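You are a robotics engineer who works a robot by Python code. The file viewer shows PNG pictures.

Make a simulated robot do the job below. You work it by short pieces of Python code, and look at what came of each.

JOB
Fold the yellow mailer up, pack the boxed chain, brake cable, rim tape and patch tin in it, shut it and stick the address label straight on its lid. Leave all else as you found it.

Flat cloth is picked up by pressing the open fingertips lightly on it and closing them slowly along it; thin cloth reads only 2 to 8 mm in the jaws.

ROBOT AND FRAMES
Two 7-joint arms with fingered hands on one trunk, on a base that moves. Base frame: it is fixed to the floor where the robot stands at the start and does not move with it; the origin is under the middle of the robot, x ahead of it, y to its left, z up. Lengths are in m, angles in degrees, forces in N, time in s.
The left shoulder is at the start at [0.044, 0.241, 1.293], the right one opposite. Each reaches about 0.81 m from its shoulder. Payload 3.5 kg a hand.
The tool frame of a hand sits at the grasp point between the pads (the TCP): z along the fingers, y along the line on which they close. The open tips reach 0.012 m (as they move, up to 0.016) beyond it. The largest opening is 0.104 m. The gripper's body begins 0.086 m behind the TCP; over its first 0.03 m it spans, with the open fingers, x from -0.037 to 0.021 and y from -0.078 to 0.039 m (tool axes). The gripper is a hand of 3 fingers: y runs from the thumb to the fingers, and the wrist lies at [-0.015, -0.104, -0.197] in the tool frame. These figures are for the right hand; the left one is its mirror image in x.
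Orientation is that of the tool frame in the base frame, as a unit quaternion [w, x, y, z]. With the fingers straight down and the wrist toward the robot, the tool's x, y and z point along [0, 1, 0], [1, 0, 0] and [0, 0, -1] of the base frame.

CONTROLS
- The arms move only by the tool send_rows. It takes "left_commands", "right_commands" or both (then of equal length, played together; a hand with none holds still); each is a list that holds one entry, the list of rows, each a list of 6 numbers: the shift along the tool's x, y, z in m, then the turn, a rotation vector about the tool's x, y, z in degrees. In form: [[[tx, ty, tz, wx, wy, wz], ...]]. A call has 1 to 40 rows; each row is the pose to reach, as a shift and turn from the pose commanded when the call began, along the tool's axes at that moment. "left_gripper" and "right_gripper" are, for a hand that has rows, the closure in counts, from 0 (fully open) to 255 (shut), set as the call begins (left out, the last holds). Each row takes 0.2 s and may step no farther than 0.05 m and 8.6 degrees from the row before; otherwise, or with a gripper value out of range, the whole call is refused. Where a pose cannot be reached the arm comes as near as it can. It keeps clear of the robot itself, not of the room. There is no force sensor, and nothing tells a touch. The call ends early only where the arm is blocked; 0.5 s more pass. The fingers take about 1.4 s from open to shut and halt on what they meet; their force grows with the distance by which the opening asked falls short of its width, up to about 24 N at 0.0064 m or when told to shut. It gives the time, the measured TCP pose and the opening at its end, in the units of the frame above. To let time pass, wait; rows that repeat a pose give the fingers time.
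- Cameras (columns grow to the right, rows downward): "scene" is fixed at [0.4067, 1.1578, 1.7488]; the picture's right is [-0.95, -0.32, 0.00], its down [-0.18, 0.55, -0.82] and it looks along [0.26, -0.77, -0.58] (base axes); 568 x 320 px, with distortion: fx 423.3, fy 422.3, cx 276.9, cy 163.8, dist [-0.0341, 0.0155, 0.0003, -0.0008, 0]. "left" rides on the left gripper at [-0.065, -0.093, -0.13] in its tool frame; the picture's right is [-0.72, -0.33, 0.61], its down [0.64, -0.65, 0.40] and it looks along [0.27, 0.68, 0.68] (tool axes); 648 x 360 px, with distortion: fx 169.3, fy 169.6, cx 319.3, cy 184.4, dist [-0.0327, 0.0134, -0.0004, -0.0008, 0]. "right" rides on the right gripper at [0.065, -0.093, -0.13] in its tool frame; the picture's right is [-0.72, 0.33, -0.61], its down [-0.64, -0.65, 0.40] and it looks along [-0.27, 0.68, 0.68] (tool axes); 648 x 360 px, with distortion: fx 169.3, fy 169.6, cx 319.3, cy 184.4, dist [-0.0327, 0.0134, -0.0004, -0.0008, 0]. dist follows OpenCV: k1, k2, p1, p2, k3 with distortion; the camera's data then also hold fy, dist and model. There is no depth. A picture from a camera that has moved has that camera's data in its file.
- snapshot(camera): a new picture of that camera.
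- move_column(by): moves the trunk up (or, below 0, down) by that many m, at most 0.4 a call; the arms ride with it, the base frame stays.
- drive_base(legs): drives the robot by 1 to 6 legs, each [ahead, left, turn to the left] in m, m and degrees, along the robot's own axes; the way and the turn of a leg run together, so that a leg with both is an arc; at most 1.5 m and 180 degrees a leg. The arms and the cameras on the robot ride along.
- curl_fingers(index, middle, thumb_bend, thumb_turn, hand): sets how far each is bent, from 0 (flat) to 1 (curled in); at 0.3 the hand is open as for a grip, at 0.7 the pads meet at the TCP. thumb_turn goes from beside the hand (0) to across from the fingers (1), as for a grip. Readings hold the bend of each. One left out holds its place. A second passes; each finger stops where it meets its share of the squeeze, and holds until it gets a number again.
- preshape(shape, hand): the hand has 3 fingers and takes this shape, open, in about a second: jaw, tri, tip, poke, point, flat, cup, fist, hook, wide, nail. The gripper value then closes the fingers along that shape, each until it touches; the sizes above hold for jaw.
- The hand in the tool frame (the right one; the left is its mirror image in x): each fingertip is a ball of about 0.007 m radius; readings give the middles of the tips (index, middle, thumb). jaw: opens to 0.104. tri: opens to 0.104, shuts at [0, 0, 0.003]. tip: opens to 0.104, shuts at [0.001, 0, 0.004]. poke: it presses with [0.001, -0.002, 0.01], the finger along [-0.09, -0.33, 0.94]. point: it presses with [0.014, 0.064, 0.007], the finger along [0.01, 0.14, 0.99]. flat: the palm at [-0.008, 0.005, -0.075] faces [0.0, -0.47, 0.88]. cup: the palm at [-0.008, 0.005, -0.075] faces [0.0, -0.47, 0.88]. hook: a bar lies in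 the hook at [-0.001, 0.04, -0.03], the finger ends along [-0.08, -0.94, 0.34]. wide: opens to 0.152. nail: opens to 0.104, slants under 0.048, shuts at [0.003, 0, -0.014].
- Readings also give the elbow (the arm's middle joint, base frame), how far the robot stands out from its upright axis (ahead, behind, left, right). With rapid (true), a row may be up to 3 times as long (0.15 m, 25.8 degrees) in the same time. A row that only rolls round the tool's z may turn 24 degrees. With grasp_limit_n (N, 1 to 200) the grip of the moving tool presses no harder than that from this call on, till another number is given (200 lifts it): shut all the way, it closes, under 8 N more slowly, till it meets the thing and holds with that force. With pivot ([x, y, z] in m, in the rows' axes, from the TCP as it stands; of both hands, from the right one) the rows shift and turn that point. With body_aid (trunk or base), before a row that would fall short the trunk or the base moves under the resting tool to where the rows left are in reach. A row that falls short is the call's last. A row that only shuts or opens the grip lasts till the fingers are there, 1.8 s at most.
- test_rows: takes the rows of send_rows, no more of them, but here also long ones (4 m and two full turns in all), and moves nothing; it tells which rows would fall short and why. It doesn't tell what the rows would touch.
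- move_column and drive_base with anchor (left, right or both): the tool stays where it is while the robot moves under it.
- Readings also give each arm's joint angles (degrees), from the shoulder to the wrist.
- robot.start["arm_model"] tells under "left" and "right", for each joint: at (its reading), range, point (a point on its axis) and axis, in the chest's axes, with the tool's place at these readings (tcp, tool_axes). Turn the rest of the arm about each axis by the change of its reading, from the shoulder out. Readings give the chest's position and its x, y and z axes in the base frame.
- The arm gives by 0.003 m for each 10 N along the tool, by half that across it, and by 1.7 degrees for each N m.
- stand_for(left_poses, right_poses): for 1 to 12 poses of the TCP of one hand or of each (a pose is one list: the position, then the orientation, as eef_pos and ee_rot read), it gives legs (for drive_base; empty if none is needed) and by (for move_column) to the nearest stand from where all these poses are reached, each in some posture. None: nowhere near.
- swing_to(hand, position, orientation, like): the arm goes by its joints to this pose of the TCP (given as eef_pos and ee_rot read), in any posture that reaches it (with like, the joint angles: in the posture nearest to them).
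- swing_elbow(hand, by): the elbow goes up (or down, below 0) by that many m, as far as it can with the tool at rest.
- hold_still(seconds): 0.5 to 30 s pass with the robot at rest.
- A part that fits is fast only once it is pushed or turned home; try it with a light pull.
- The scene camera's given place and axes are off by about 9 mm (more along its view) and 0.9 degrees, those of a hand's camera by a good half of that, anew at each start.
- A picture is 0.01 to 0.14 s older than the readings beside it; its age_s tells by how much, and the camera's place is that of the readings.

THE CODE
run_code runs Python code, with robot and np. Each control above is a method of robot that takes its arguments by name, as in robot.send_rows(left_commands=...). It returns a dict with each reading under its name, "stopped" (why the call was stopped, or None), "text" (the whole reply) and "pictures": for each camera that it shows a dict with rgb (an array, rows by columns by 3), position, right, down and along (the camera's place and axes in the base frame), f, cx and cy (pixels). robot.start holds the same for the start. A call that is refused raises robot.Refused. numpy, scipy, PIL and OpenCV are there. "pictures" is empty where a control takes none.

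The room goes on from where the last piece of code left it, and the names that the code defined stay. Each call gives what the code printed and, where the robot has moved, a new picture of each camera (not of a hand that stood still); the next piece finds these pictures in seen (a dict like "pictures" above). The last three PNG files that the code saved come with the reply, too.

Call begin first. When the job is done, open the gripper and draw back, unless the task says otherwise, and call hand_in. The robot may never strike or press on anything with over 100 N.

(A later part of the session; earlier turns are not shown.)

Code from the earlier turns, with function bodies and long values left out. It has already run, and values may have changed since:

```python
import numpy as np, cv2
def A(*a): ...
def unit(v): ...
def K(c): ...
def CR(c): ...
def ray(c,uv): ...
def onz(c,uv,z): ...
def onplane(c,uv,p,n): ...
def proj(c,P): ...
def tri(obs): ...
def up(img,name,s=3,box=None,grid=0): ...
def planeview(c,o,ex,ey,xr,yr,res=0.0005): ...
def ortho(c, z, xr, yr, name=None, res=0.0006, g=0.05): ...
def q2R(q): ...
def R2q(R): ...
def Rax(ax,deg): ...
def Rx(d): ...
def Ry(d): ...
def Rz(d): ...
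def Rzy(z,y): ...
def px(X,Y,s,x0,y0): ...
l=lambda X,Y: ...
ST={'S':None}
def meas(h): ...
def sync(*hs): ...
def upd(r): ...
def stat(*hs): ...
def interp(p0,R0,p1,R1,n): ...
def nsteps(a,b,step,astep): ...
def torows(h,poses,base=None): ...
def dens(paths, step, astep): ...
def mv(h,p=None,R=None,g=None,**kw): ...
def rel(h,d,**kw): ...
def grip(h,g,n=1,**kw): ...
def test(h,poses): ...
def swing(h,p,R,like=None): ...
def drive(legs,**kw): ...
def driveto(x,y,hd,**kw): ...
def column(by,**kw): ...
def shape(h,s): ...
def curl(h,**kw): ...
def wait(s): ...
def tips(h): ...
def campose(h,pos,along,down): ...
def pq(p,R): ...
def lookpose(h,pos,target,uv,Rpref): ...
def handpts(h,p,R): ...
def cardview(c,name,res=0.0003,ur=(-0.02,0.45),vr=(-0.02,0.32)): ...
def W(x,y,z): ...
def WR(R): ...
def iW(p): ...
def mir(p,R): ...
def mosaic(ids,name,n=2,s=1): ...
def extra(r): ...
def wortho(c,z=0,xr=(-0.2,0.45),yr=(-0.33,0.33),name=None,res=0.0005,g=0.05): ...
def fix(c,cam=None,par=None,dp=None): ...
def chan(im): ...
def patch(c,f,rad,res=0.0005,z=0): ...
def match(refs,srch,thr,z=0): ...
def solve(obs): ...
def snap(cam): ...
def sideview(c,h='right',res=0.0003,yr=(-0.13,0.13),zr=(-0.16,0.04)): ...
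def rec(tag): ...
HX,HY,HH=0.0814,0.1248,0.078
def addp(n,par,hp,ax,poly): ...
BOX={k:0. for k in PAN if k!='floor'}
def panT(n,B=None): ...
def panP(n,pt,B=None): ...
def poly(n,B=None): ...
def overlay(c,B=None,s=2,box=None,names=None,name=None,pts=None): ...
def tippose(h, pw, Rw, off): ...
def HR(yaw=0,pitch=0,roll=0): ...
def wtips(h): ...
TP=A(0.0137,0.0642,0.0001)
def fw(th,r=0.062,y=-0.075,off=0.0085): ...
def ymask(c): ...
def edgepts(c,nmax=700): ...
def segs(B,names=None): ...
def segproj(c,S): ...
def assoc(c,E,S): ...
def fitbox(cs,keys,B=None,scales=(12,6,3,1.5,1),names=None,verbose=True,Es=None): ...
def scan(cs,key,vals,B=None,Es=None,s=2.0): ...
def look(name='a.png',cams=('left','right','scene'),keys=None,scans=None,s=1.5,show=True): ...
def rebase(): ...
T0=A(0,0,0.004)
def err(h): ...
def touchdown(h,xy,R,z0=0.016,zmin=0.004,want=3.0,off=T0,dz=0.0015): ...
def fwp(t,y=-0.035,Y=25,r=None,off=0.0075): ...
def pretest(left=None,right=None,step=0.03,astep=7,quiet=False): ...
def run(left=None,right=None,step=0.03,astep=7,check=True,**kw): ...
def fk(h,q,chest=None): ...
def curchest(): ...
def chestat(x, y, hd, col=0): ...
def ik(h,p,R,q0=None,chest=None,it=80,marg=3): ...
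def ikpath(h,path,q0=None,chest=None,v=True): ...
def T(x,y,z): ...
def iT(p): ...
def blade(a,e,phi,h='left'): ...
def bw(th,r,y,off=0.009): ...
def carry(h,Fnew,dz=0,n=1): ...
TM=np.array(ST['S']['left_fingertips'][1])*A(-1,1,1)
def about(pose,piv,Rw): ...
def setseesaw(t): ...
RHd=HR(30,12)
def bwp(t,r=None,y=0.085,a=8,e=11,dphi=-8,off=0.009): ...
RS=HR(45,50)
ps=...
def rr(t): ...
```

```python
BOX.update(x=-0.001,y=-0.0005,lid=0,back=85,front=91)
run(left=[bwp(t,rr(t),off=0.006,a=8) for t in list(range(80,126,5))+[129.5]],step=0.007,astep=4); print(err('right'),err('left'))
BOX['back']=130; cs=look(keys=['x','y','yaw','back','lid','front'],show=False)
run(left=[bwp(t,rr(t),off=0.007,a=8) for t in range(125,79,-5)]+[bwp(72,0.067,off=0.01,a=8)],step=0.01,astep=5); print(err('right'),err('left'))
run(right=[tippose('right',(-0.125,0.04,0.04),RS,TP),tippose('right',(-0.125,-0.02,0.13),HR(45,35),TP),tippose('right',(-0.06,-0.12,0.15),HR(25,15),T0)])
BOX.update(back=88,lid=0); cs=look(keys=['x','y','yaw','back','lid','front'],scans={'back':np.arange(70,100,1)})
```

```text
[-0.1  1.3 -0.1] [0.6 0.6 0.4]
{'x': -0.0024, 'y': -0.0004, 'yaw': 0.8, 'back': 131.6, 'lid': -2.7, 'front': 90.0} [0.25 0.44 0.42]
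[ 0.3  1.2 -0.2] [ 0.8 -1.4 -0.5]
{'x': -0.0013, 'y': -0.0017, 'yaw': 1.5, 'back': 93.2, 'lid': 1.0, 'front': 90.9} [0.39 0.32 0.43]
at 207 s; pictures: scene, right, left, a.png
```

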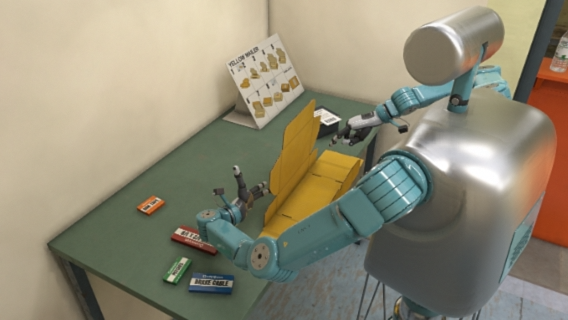

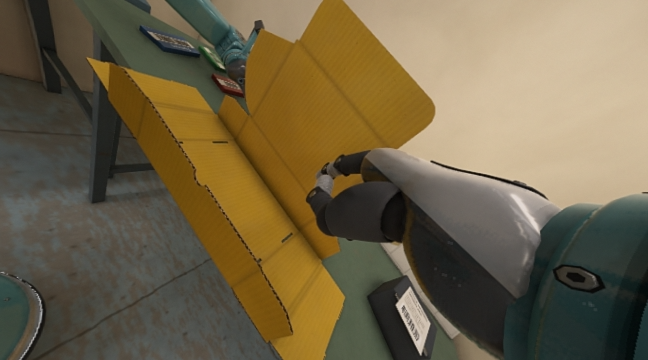

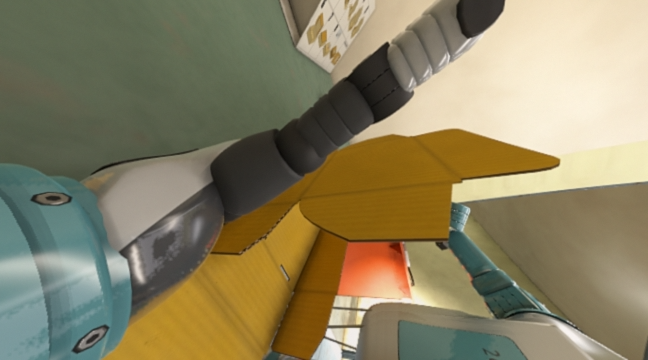

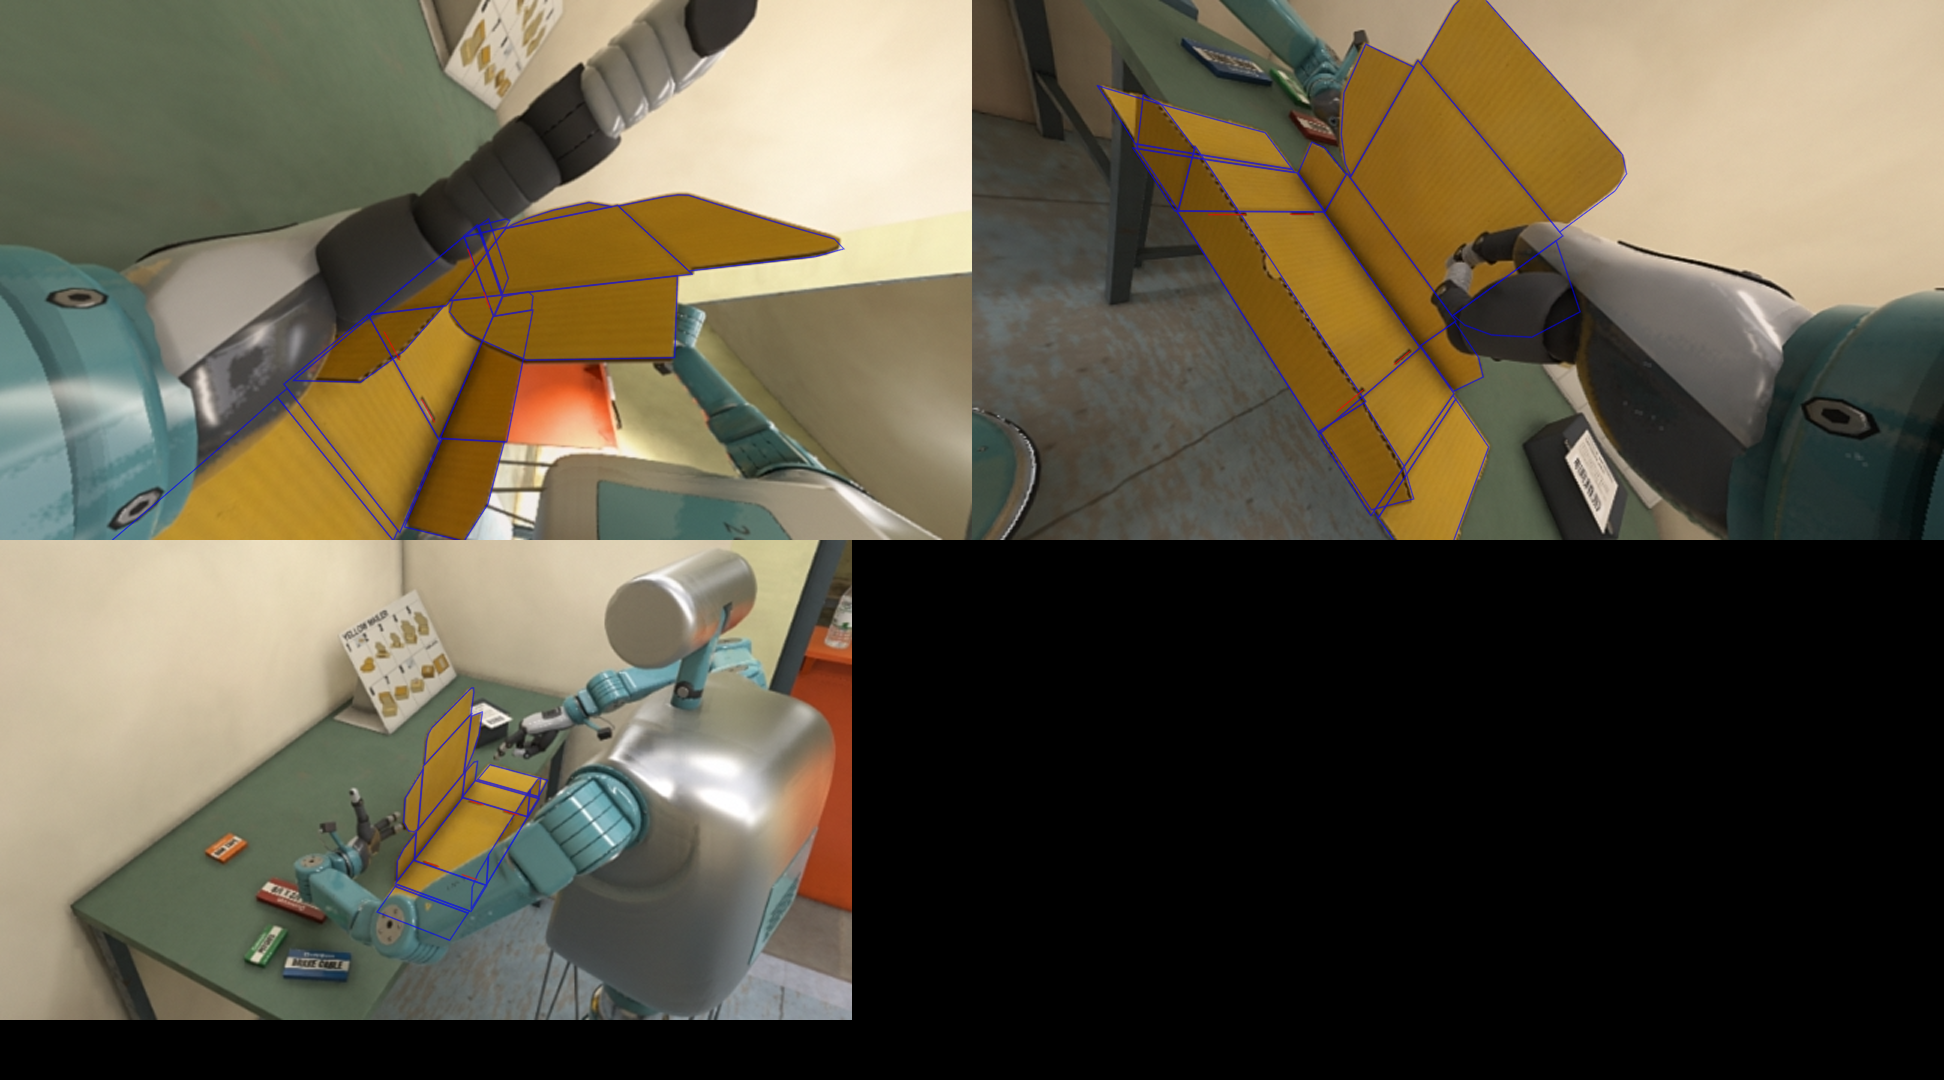

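```python
rebase()
shape('right','jaw');grip('right',255)
RHd=HR(30,8)
run(right=[tippose('right',(-0.015,-0.02,0.12),RHd,T0),tippose('right',(-0.01,-0.02,0.03),RHd,T0)])
touchdown('right',(-0.01,-0.02),RHd,z0=0.015,want=3.5)
def earp(which,psi,r,z,off=0.008):
    sx=1 if which[0]=='b' else -1; sy=1 if which[2]=='L' else -1; t=np.radians(psi)
    return A(sx*(HX-r*np.sin(t)+off*np.cos(t)),sy*(0.1228+r*np.cos(t)+off*np.sin(t)),z)
def e1(psi,off=0.008): return tippose('left',earp('beL',psi,0.066-psi*0.00012,0.033,off),blade(max(0,12-psi*0.15),11,90),TM)
run(left=[tippose('left',(0.112,0.10,0.055),blade(8,11,75),TM),tippose('left',(0.108,0.189,0.033),blade(10,11,90),TM)],step=0.02)
run(left=[e1(t) for t in range(0,126,5)],step=0.008); print(err('left'),err('right'))
BOX['beL']=122; cs=look(keys=['x','y','yaw','back','beL'],scans={'beL':np.arange(90,140,2)},show=False); B1=dict(BOX);cs1=cs
run(left=[e1(t) for t in range(115,69,-10)]+[e1(60,0.012)],step=0.012)
cs=look(keys=['x','y','yaw','back','beL','lid'],scans={'beL':np.arange(50,110,2)},show=False)
mosaic([overlay(c,B1,s=1.5) for c in cs1[1:]]+[overlay(c,s=1.5) for c in cs[1:]],'a.png')
```

```text
frame {'o': array([0.6286, 0.1014, 0.8505]), 'a': -9.08047724133177}
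right down at 0.0075 err [1.2 2.1 1.5] e0 -2.7 tips [[-0.0104, -0.0112, 0.0094], [-0.002, -0.0284, 0.0099], [-0.0093, -0.0202, 0.0108]]
[ 0.  -0.2 -1.2] [1.2 2.2 1.4]
{'x': 0.0003, 'y': 0.0012, 'yaw': 0.1, 'back': 93.0, 'beL': 135.2} [0.14 0.26 0.27]
{'x': 0.0004, 'y': 0.0009, 'yaw': 0.0, 'back': 81.5, 'beL': 88.4, 'lid': 16.9} [0.16 0.31 0.34]
at 227 s; pictures: scene, right, left, a.png
```

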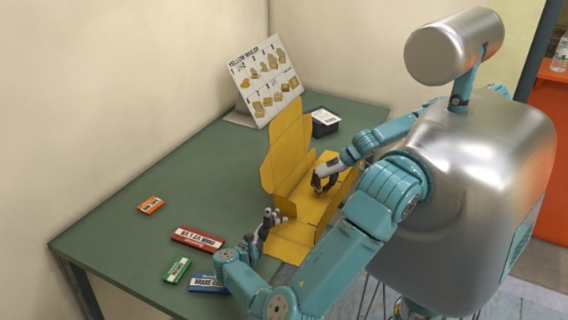

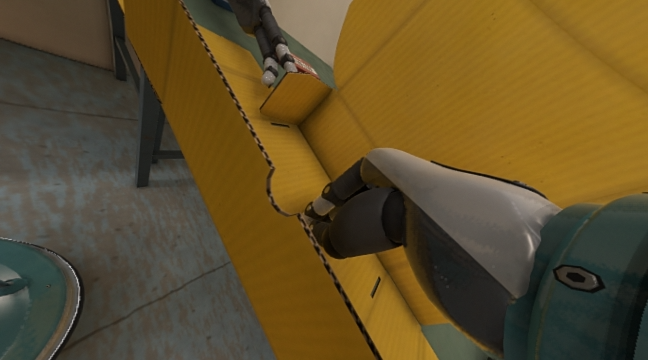

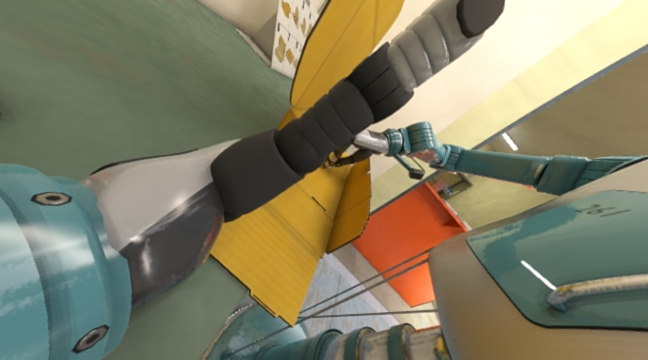

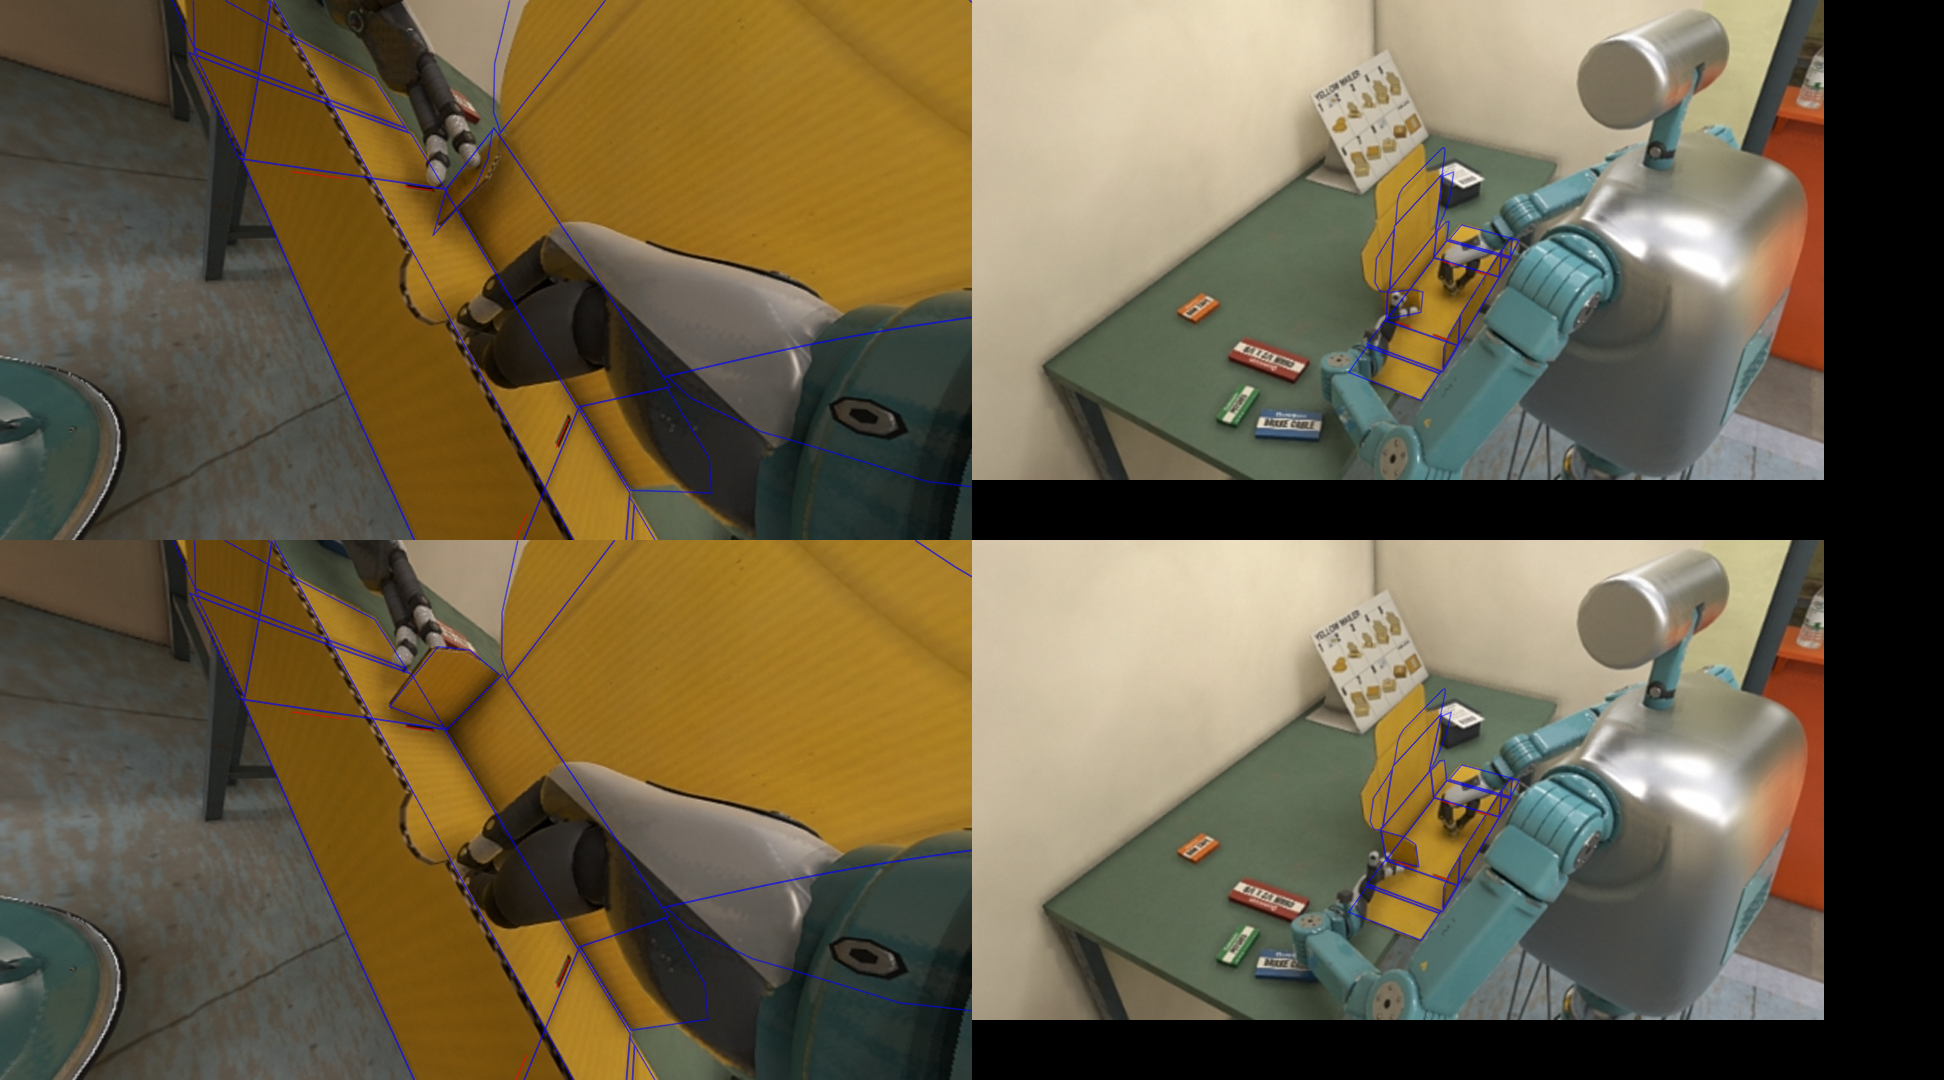

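```python
BOX.update(lid=0,back=83)
cs=look(keys=['x','y','yaw','back','beL','lid','front'],scans={'back':np.arange(70,100,1),'beL':np.arange(60,110,2)})
up(cs[1],'b.png',5,(220,20,380,160))
```

```text
{'x': 0.0007, 'y': 0.0007, 'yaw': 0.0, 'back': 83.1, 'beL': 88.0, 'lid': 1.5, 'front': 90.6} [0.28 0.3  0.41]
at 227 s; pictures: a.png, b.png
```

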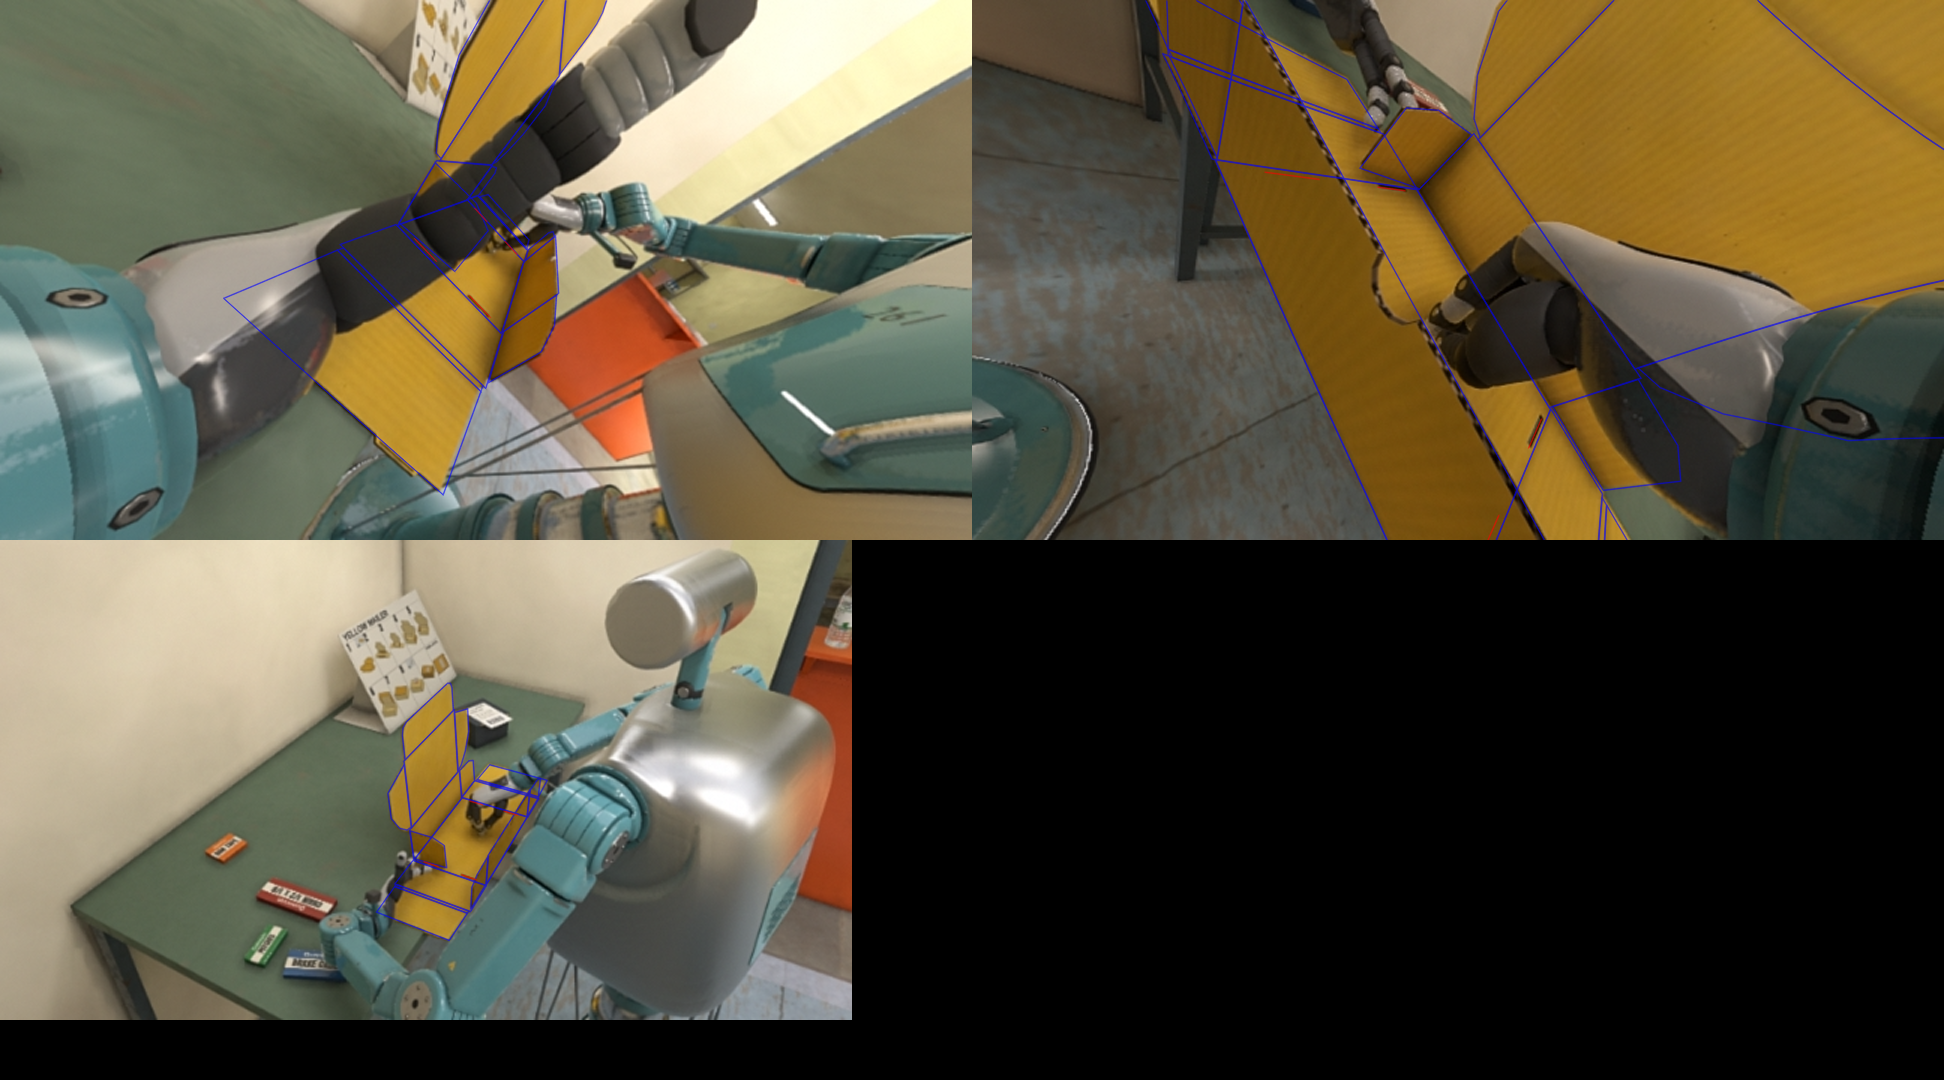

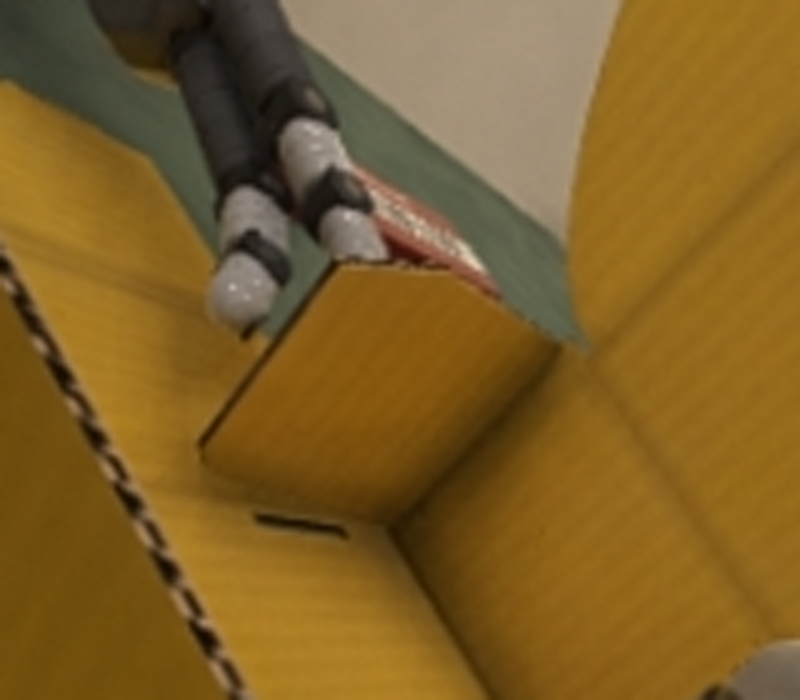

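```python
rebase()
run(left=[tippose('left',(0.03,0.23,0.045),blade(0,11,90),TM)])
curl('left',index=0.1,middle=0.1); print(ST['S']['left_fingertips']); TM=np.array(ST['S']['left_fingertips'][1])*A(-1,1,1)
def e2(psi,off=0.008): return tippose('left',earp('feL',psi,0.066-psi*0.00012,0.033,off),blade(min(-5,-25+psi*0.15),11,90),TM)
pth=[tippose('left',(-0.04,0.24,0.04),blade(-10,11,90),TM),tippose('left',(-0.105,0.225,0.035),blade(-22,11,90),TM),e2(-10)]
print(pretest(left=pth+[e2(t) for t in range(0,131,10)])); ikpath('left',pth+[e2(60),e2(130)])
```

```text
frame {'o': array([0.6294, 0.102 , 0.8505]), 'a': -9.080111499739365}
[[-0.0096, 0.0859, -0.0131], [0.011, 0.0923, -0.0073], [-0.1071, -0.0467, -0.0903]]
True
left [-28.  54.  -5. 105. 140. -56. -26.] err 0.000 elb [-0.28  0.62  0.24] wr [-0.08  0.51  0.09]
left [-49.  43.  -1. 118. 136. -41. -37.] err 0.000 elb [-0.38  0.62  0.25] wr [-0.2   0.48  0.08]
left [-45.  39.  -9. 121. 131. -30. -35.] err 0.000 elb [-0.38  0.6   0.23] wr [-0.21  0.43  0.08]
left [-19.  48. -20. 112. 131. -37. -20.] err 0.000 elb [-0.28  0.6   0.2 ] wr [-0.1   0.42  0.08]
left [ -1.  46. -34. 106. 125. -41. -10.] err 0.000 elb [-0.22  0.57  0.18] wr [-0.05  0.37  0.08]
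at 229 s; pictures: scene, left
```

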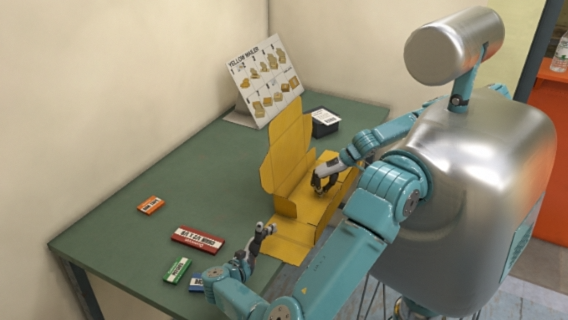

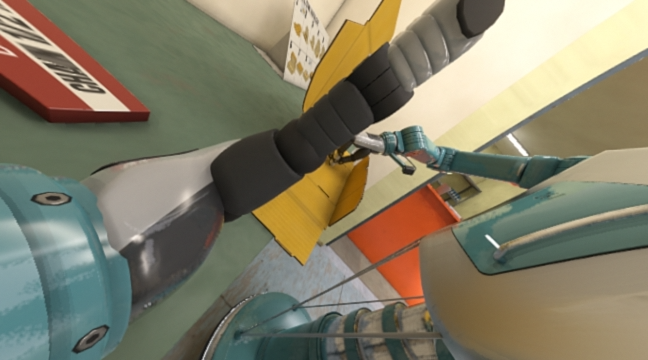

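```python
run(left=pth,step=0.02)
run(left=[e2(t) for t in range(0,126,5)]+[e2(128)],step=0.008); print(err('left'),err('right'))
BOX['feL']=125; cs=look(keys=['x','y','yaw','front','feL'],scans={'feL':np.arange(90,145,2)},show=False); B1=dict(BOX);cs1=cs
run(left=[e2(t) for t in range(115,69,-10)]+[e2(60,0.012)],step=0.012)
cs=look(keys=['x','y','yaw','front','feL','back','beL'],scans={'feL':np.arange(50,110,2)},show=False)
mosaic([overlay(c,B1,s=1.5) for c in cs1[1:]]+[overlay(c,s=1.5) for c in cs[1:]],'a.png')
```

```text
[ 1.5  0.3 -1. ] [0.7 0.8 1.2]
{'x': 0.0008, 'y': 0.0023, 'yaw': -0.6, 'front': 82.5, 'feL': 132.8} [0.38 0.24 0.4 ]
{'x': 0.0007, 'y': 0.0018, 'yaw': -0.5, 'front': 81.8, 'feL': 88.9, 'back': 83.0, 'beL': 89.2} [0.31 0.28 0.44]
at 240 s; pictures: scene, left, a.png
```

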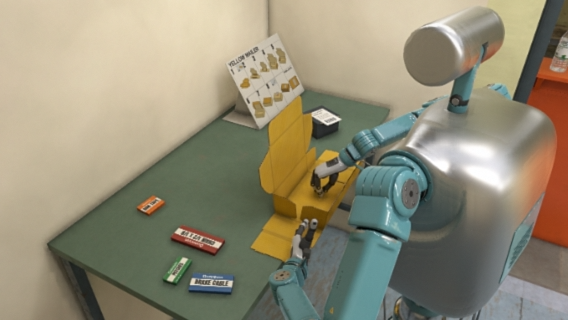

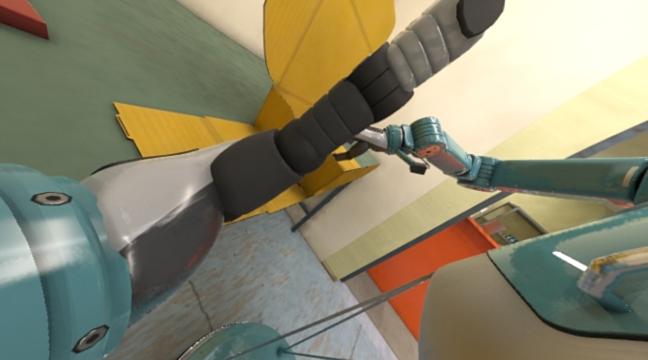

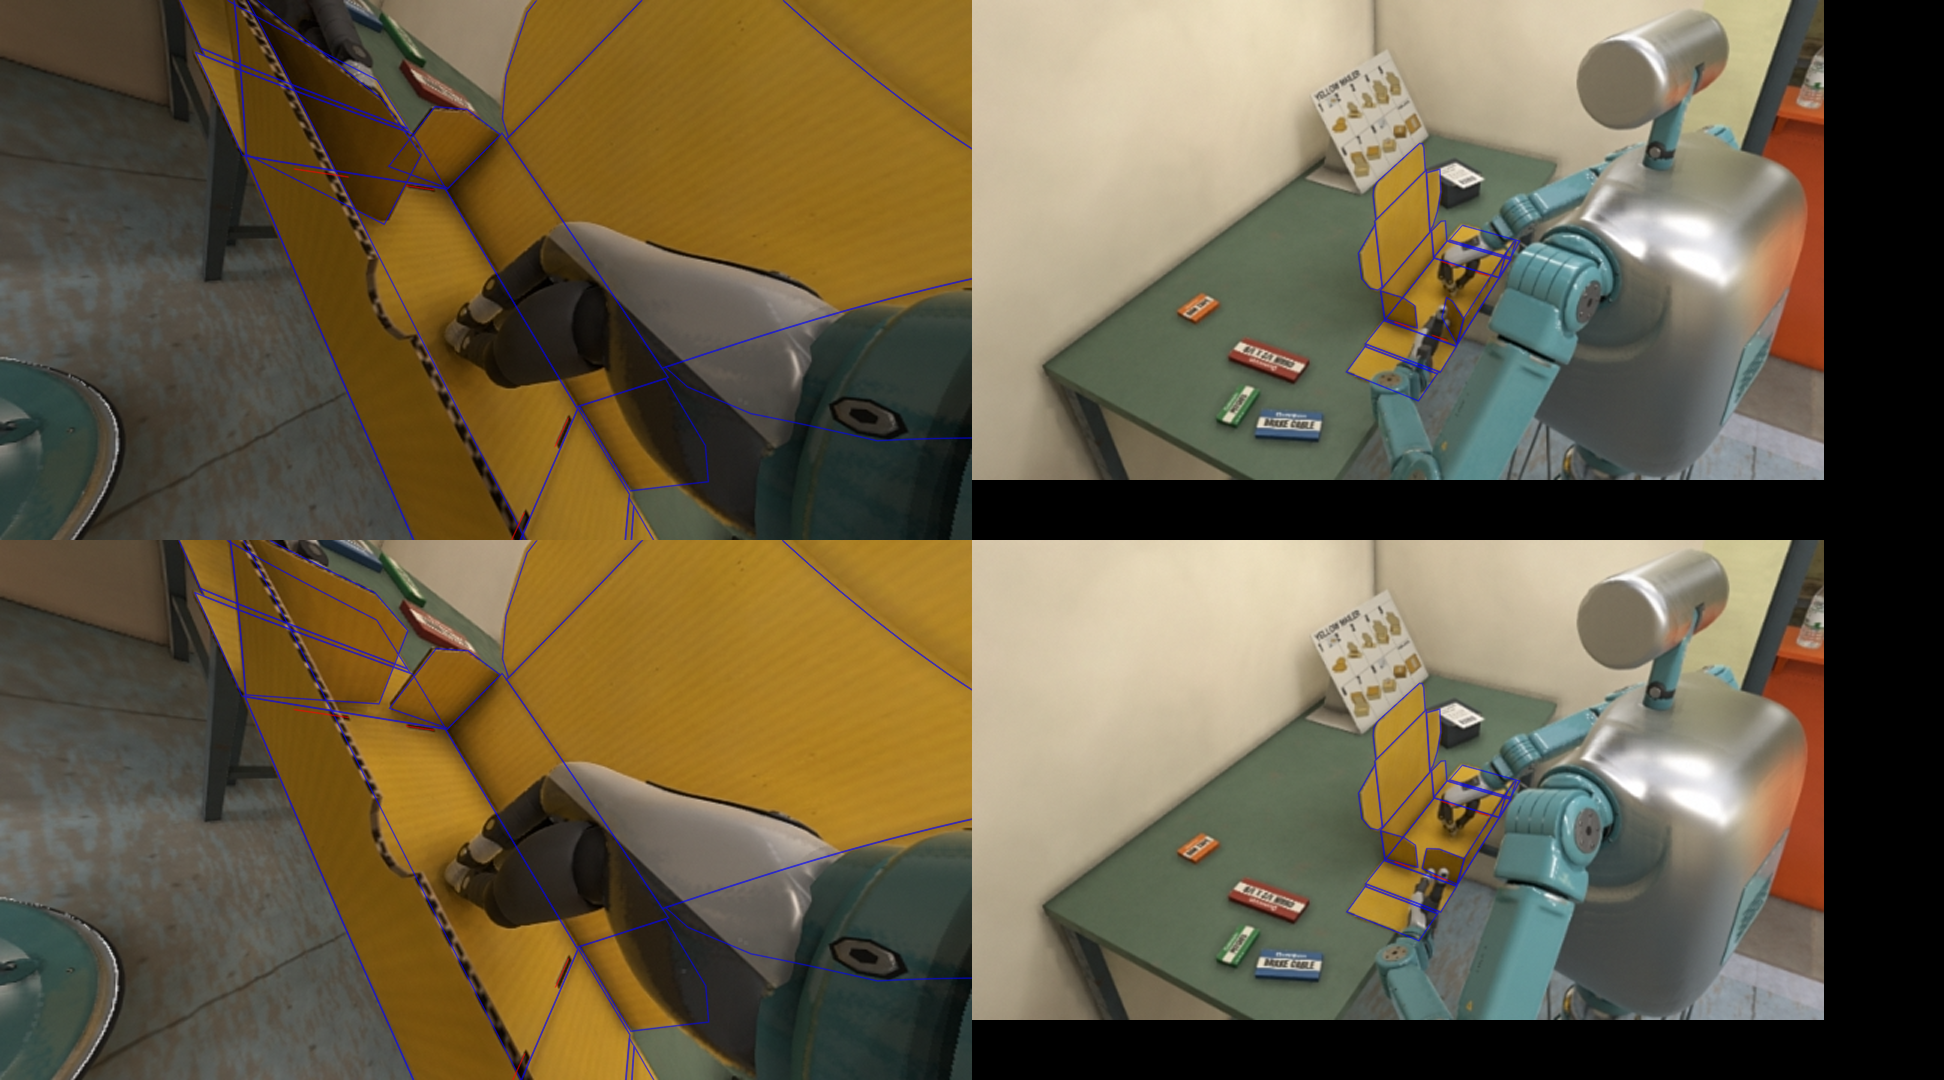

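```python
rebase()
run(right=[tippose('right',(-0.01,-0.02,0.12),RHd,T0),tippose('right',(-0.03,-0.2,0.15),HR(10,0),T0)],left=[tippose('left',(-0.02,0.21,0.06),blade(-10,15,90),TM),tippose('left',(-0.02,0.22,0.16),blade(-10,30,110),TM)])
shape('left','jaw');grip('left',255)
LHd=HR(-35,8)
run(left=[tippose('left',(-0.02,0.2,0.16),HR(-60,10),T0),tippose('left',(-0.015,0.03,0.125),LHd,T0)])
shape('right','jaw'); curl('right',index=0.33,middle=0.33,thumb_bend=0.2,thumb_turn=0.0); print(ST['S']['right_fingertips'])
cs=look(keys=['x','y','yaw','front','feL','back','beL','lid']); rebase()
```

```text
frame {'o': array([0.6303, 0.1036, 0.8505]), 'a': -9.619892859519057}
PRETEST (15 rows): ['left hand would fall short: row 7, 8, 9, 10, 11, 13, 14, 15 (row 7: joint 4 at its end (1 is at the shoulder); short by 0.004 m and 3.0 degrees; another posture of the arm reaches the last pose; with body_aid the robot looks for a place from which the rows are in reach)']
Traceback (most recent call last):
  File "code52", line 6, in <module>
    run(left=[tippose('left',(-0.02,0.2,0.16),HR(-60,10),T0),tippose('left',(-0.015,0.03,0.125),LHd,T0)])
    ~~~^^^^^^^^^^^^^^^^^^^^^^^^^^^^^^^^^^^^^^^^^^^^^^^^^^^^^^^^^^^^^^^^^^^^^^^^^^^^^^^^^^^^^^^^^^^^^^^^^^
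RuntimeError: pretest failed; nothing moved
at 249 s; pictures: scene, right, left
```

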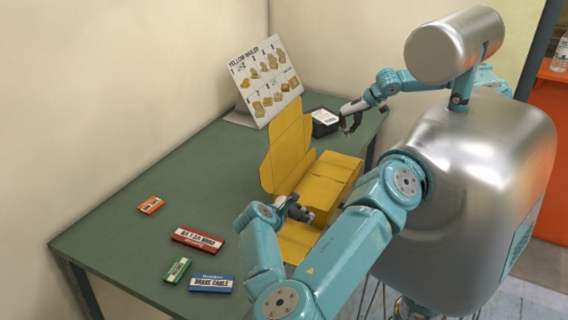

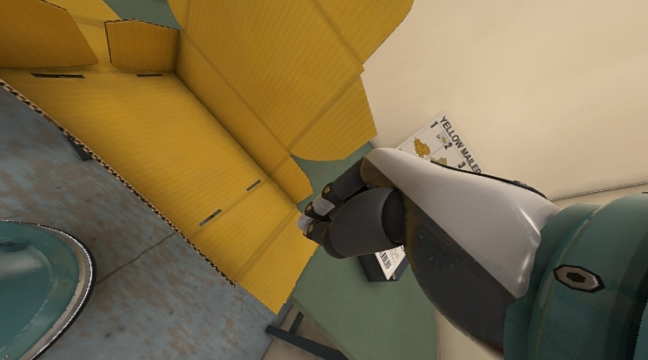

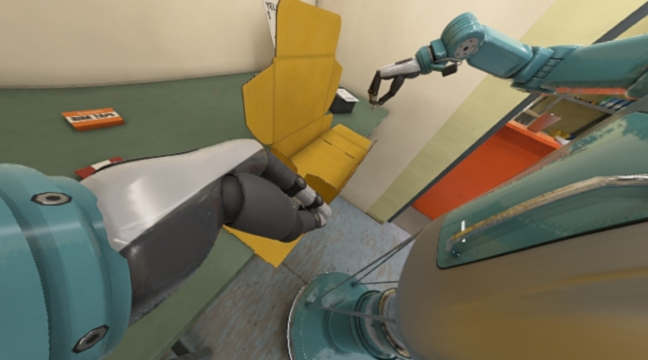

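```python
print(iW(meas('left')[0]),iW(meas('right')[0]))
column(0.08)
b=T(-0.43,0.156,0); driveto(b[0],b[1],-26.3)
print(iW(meas('left')[0]),iW(meas('right')[0]))
drive([[0,0,16]])
b=T(-0.43,0.0,0); driveto(b[0],b[1],-10.3)
print(iW(meas('left')[0]),iW(meas('right')[0])); stat()
```

```text
[-0.0952  0.2704  0.1792] [-0.0282 -0.1997  0.151 ]
chest [0.27, 0.3122, 1.335] [0.8953, -0.4429, -0.0482] [-0.429, 0.325]
base [0.1954, 0.3322, -26.3]
[-0.1595  0.2707  0.2582] [-0.092  -0.1978  0.2314]
base [0.1967, 0.3295, -10.3]
base [0.1667, 0.1787, -9.9]
[-0.203   0.1997  0.2578] [-0.0088 -0.2308  0.2312]
left p [0.4635 0.3344 1.1083] err mm [0. 0. 0.] ang 0.0 gap 0.0002 jaw j [-23.1, 60.8, 16.8, 132.7, 106.0, -61.1, 20.4] elb [0.2578, 0.6835, 1.1947]
right p [ 0.5831 -0.1225  1.0817] err mm [0. 0. 0.] ang 0.0 gap 0.0001 jaw j [52.0, 58.3, -51.2, 118.5, 57.8, -67.8, 25.9] elb [0.2646, -0.3245, 1.2321]
at 257 s; pictures: scene, right, left
```

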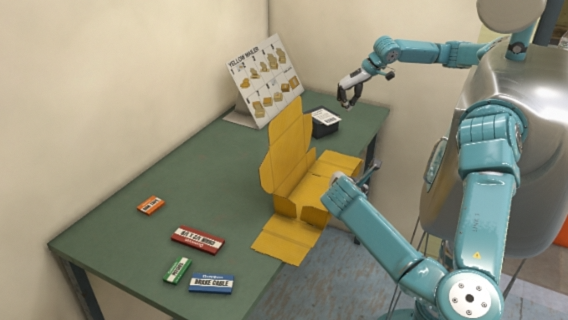

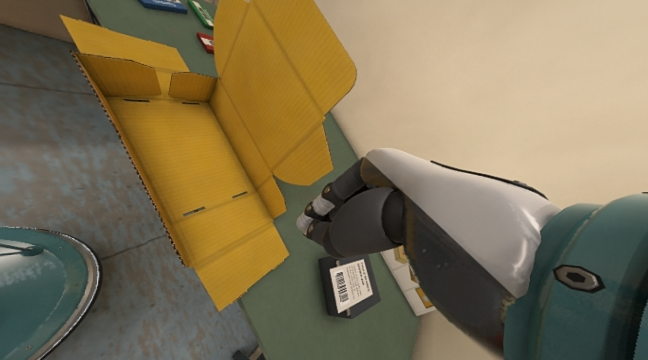

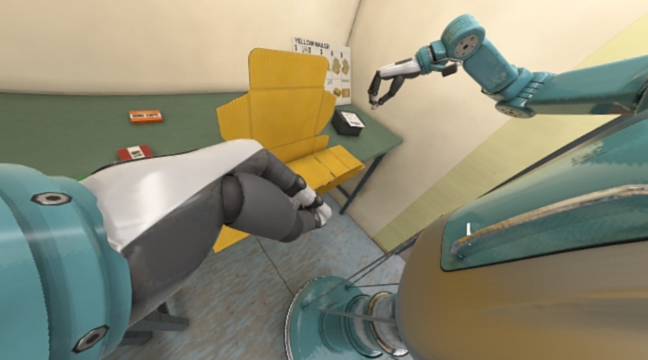

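```python
LHd=HR(-35,8)
run(left=[tippose('left',(-0.08,0.17,0.22),HR(-60,20),T0),tippose('left',(-0.015,0.04,0.13),LHd,T0)],right=[tippose('right',(-0.02,-0.22,0.2),HR(10,0),T0),tippose('right',(-0.02,-0.22,0.17),HR(10,0),T0)])
column(-0.07,anchor='both')
shape('right','jaw'); curl('right',index=0.33,middle=0.33,thumb_bend=0.2,thumb_turn=0.0); wait(0.5); print(ST['S']['right_fingertips'])
cs=look(keys=['x','y','yaw','front','feL','back','beL','lid']); rebase(); stat()
```

```text
chest [0.1975, 0.1767, 1.2655] [0.9811, -0.1741, -0.0841] [-0.359, 0.395]
[[0.0055, 0.0552, 0.0042], [-0.0105, 0.0561, 0.0041], [0.0518, -0.0673, -0.0124]]
{'x': 0.0014, 'y': -0.0006, 'yaw': 0.3, 'front': 81.7, 'feL': 87.2, 'back': 85.5, 'beL': 87.6, 'lid': -1.5} [0.31 0.34 0.49]
frame {'o': array([0.6316, 0.1028, 0.8505]), 'a': -9.325094468162042}
left p [0.6216 0.1491 0.9851] err mm [ 0.2  0.1 -0.8] ang 0.0 gap 0.0002 jaw j [31.3, 16.6, -36.3, 120.9, 23.3, -85.2, 15.0] elb [0.4201, 0.4537, 1.0115]
right p [ 0.5731 -0.1106  1.0249] err mm [-0.5 -0.1 -1.1] ang 0.0 gap 0.1173 fingers j [52.8, 55.7, -50.0, 128.7, 45.4, -82.4, 49.9] elb [0.2839, -0.3215, 1.1512]
at 267 s; pictures: scene, right, left, a.png
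```

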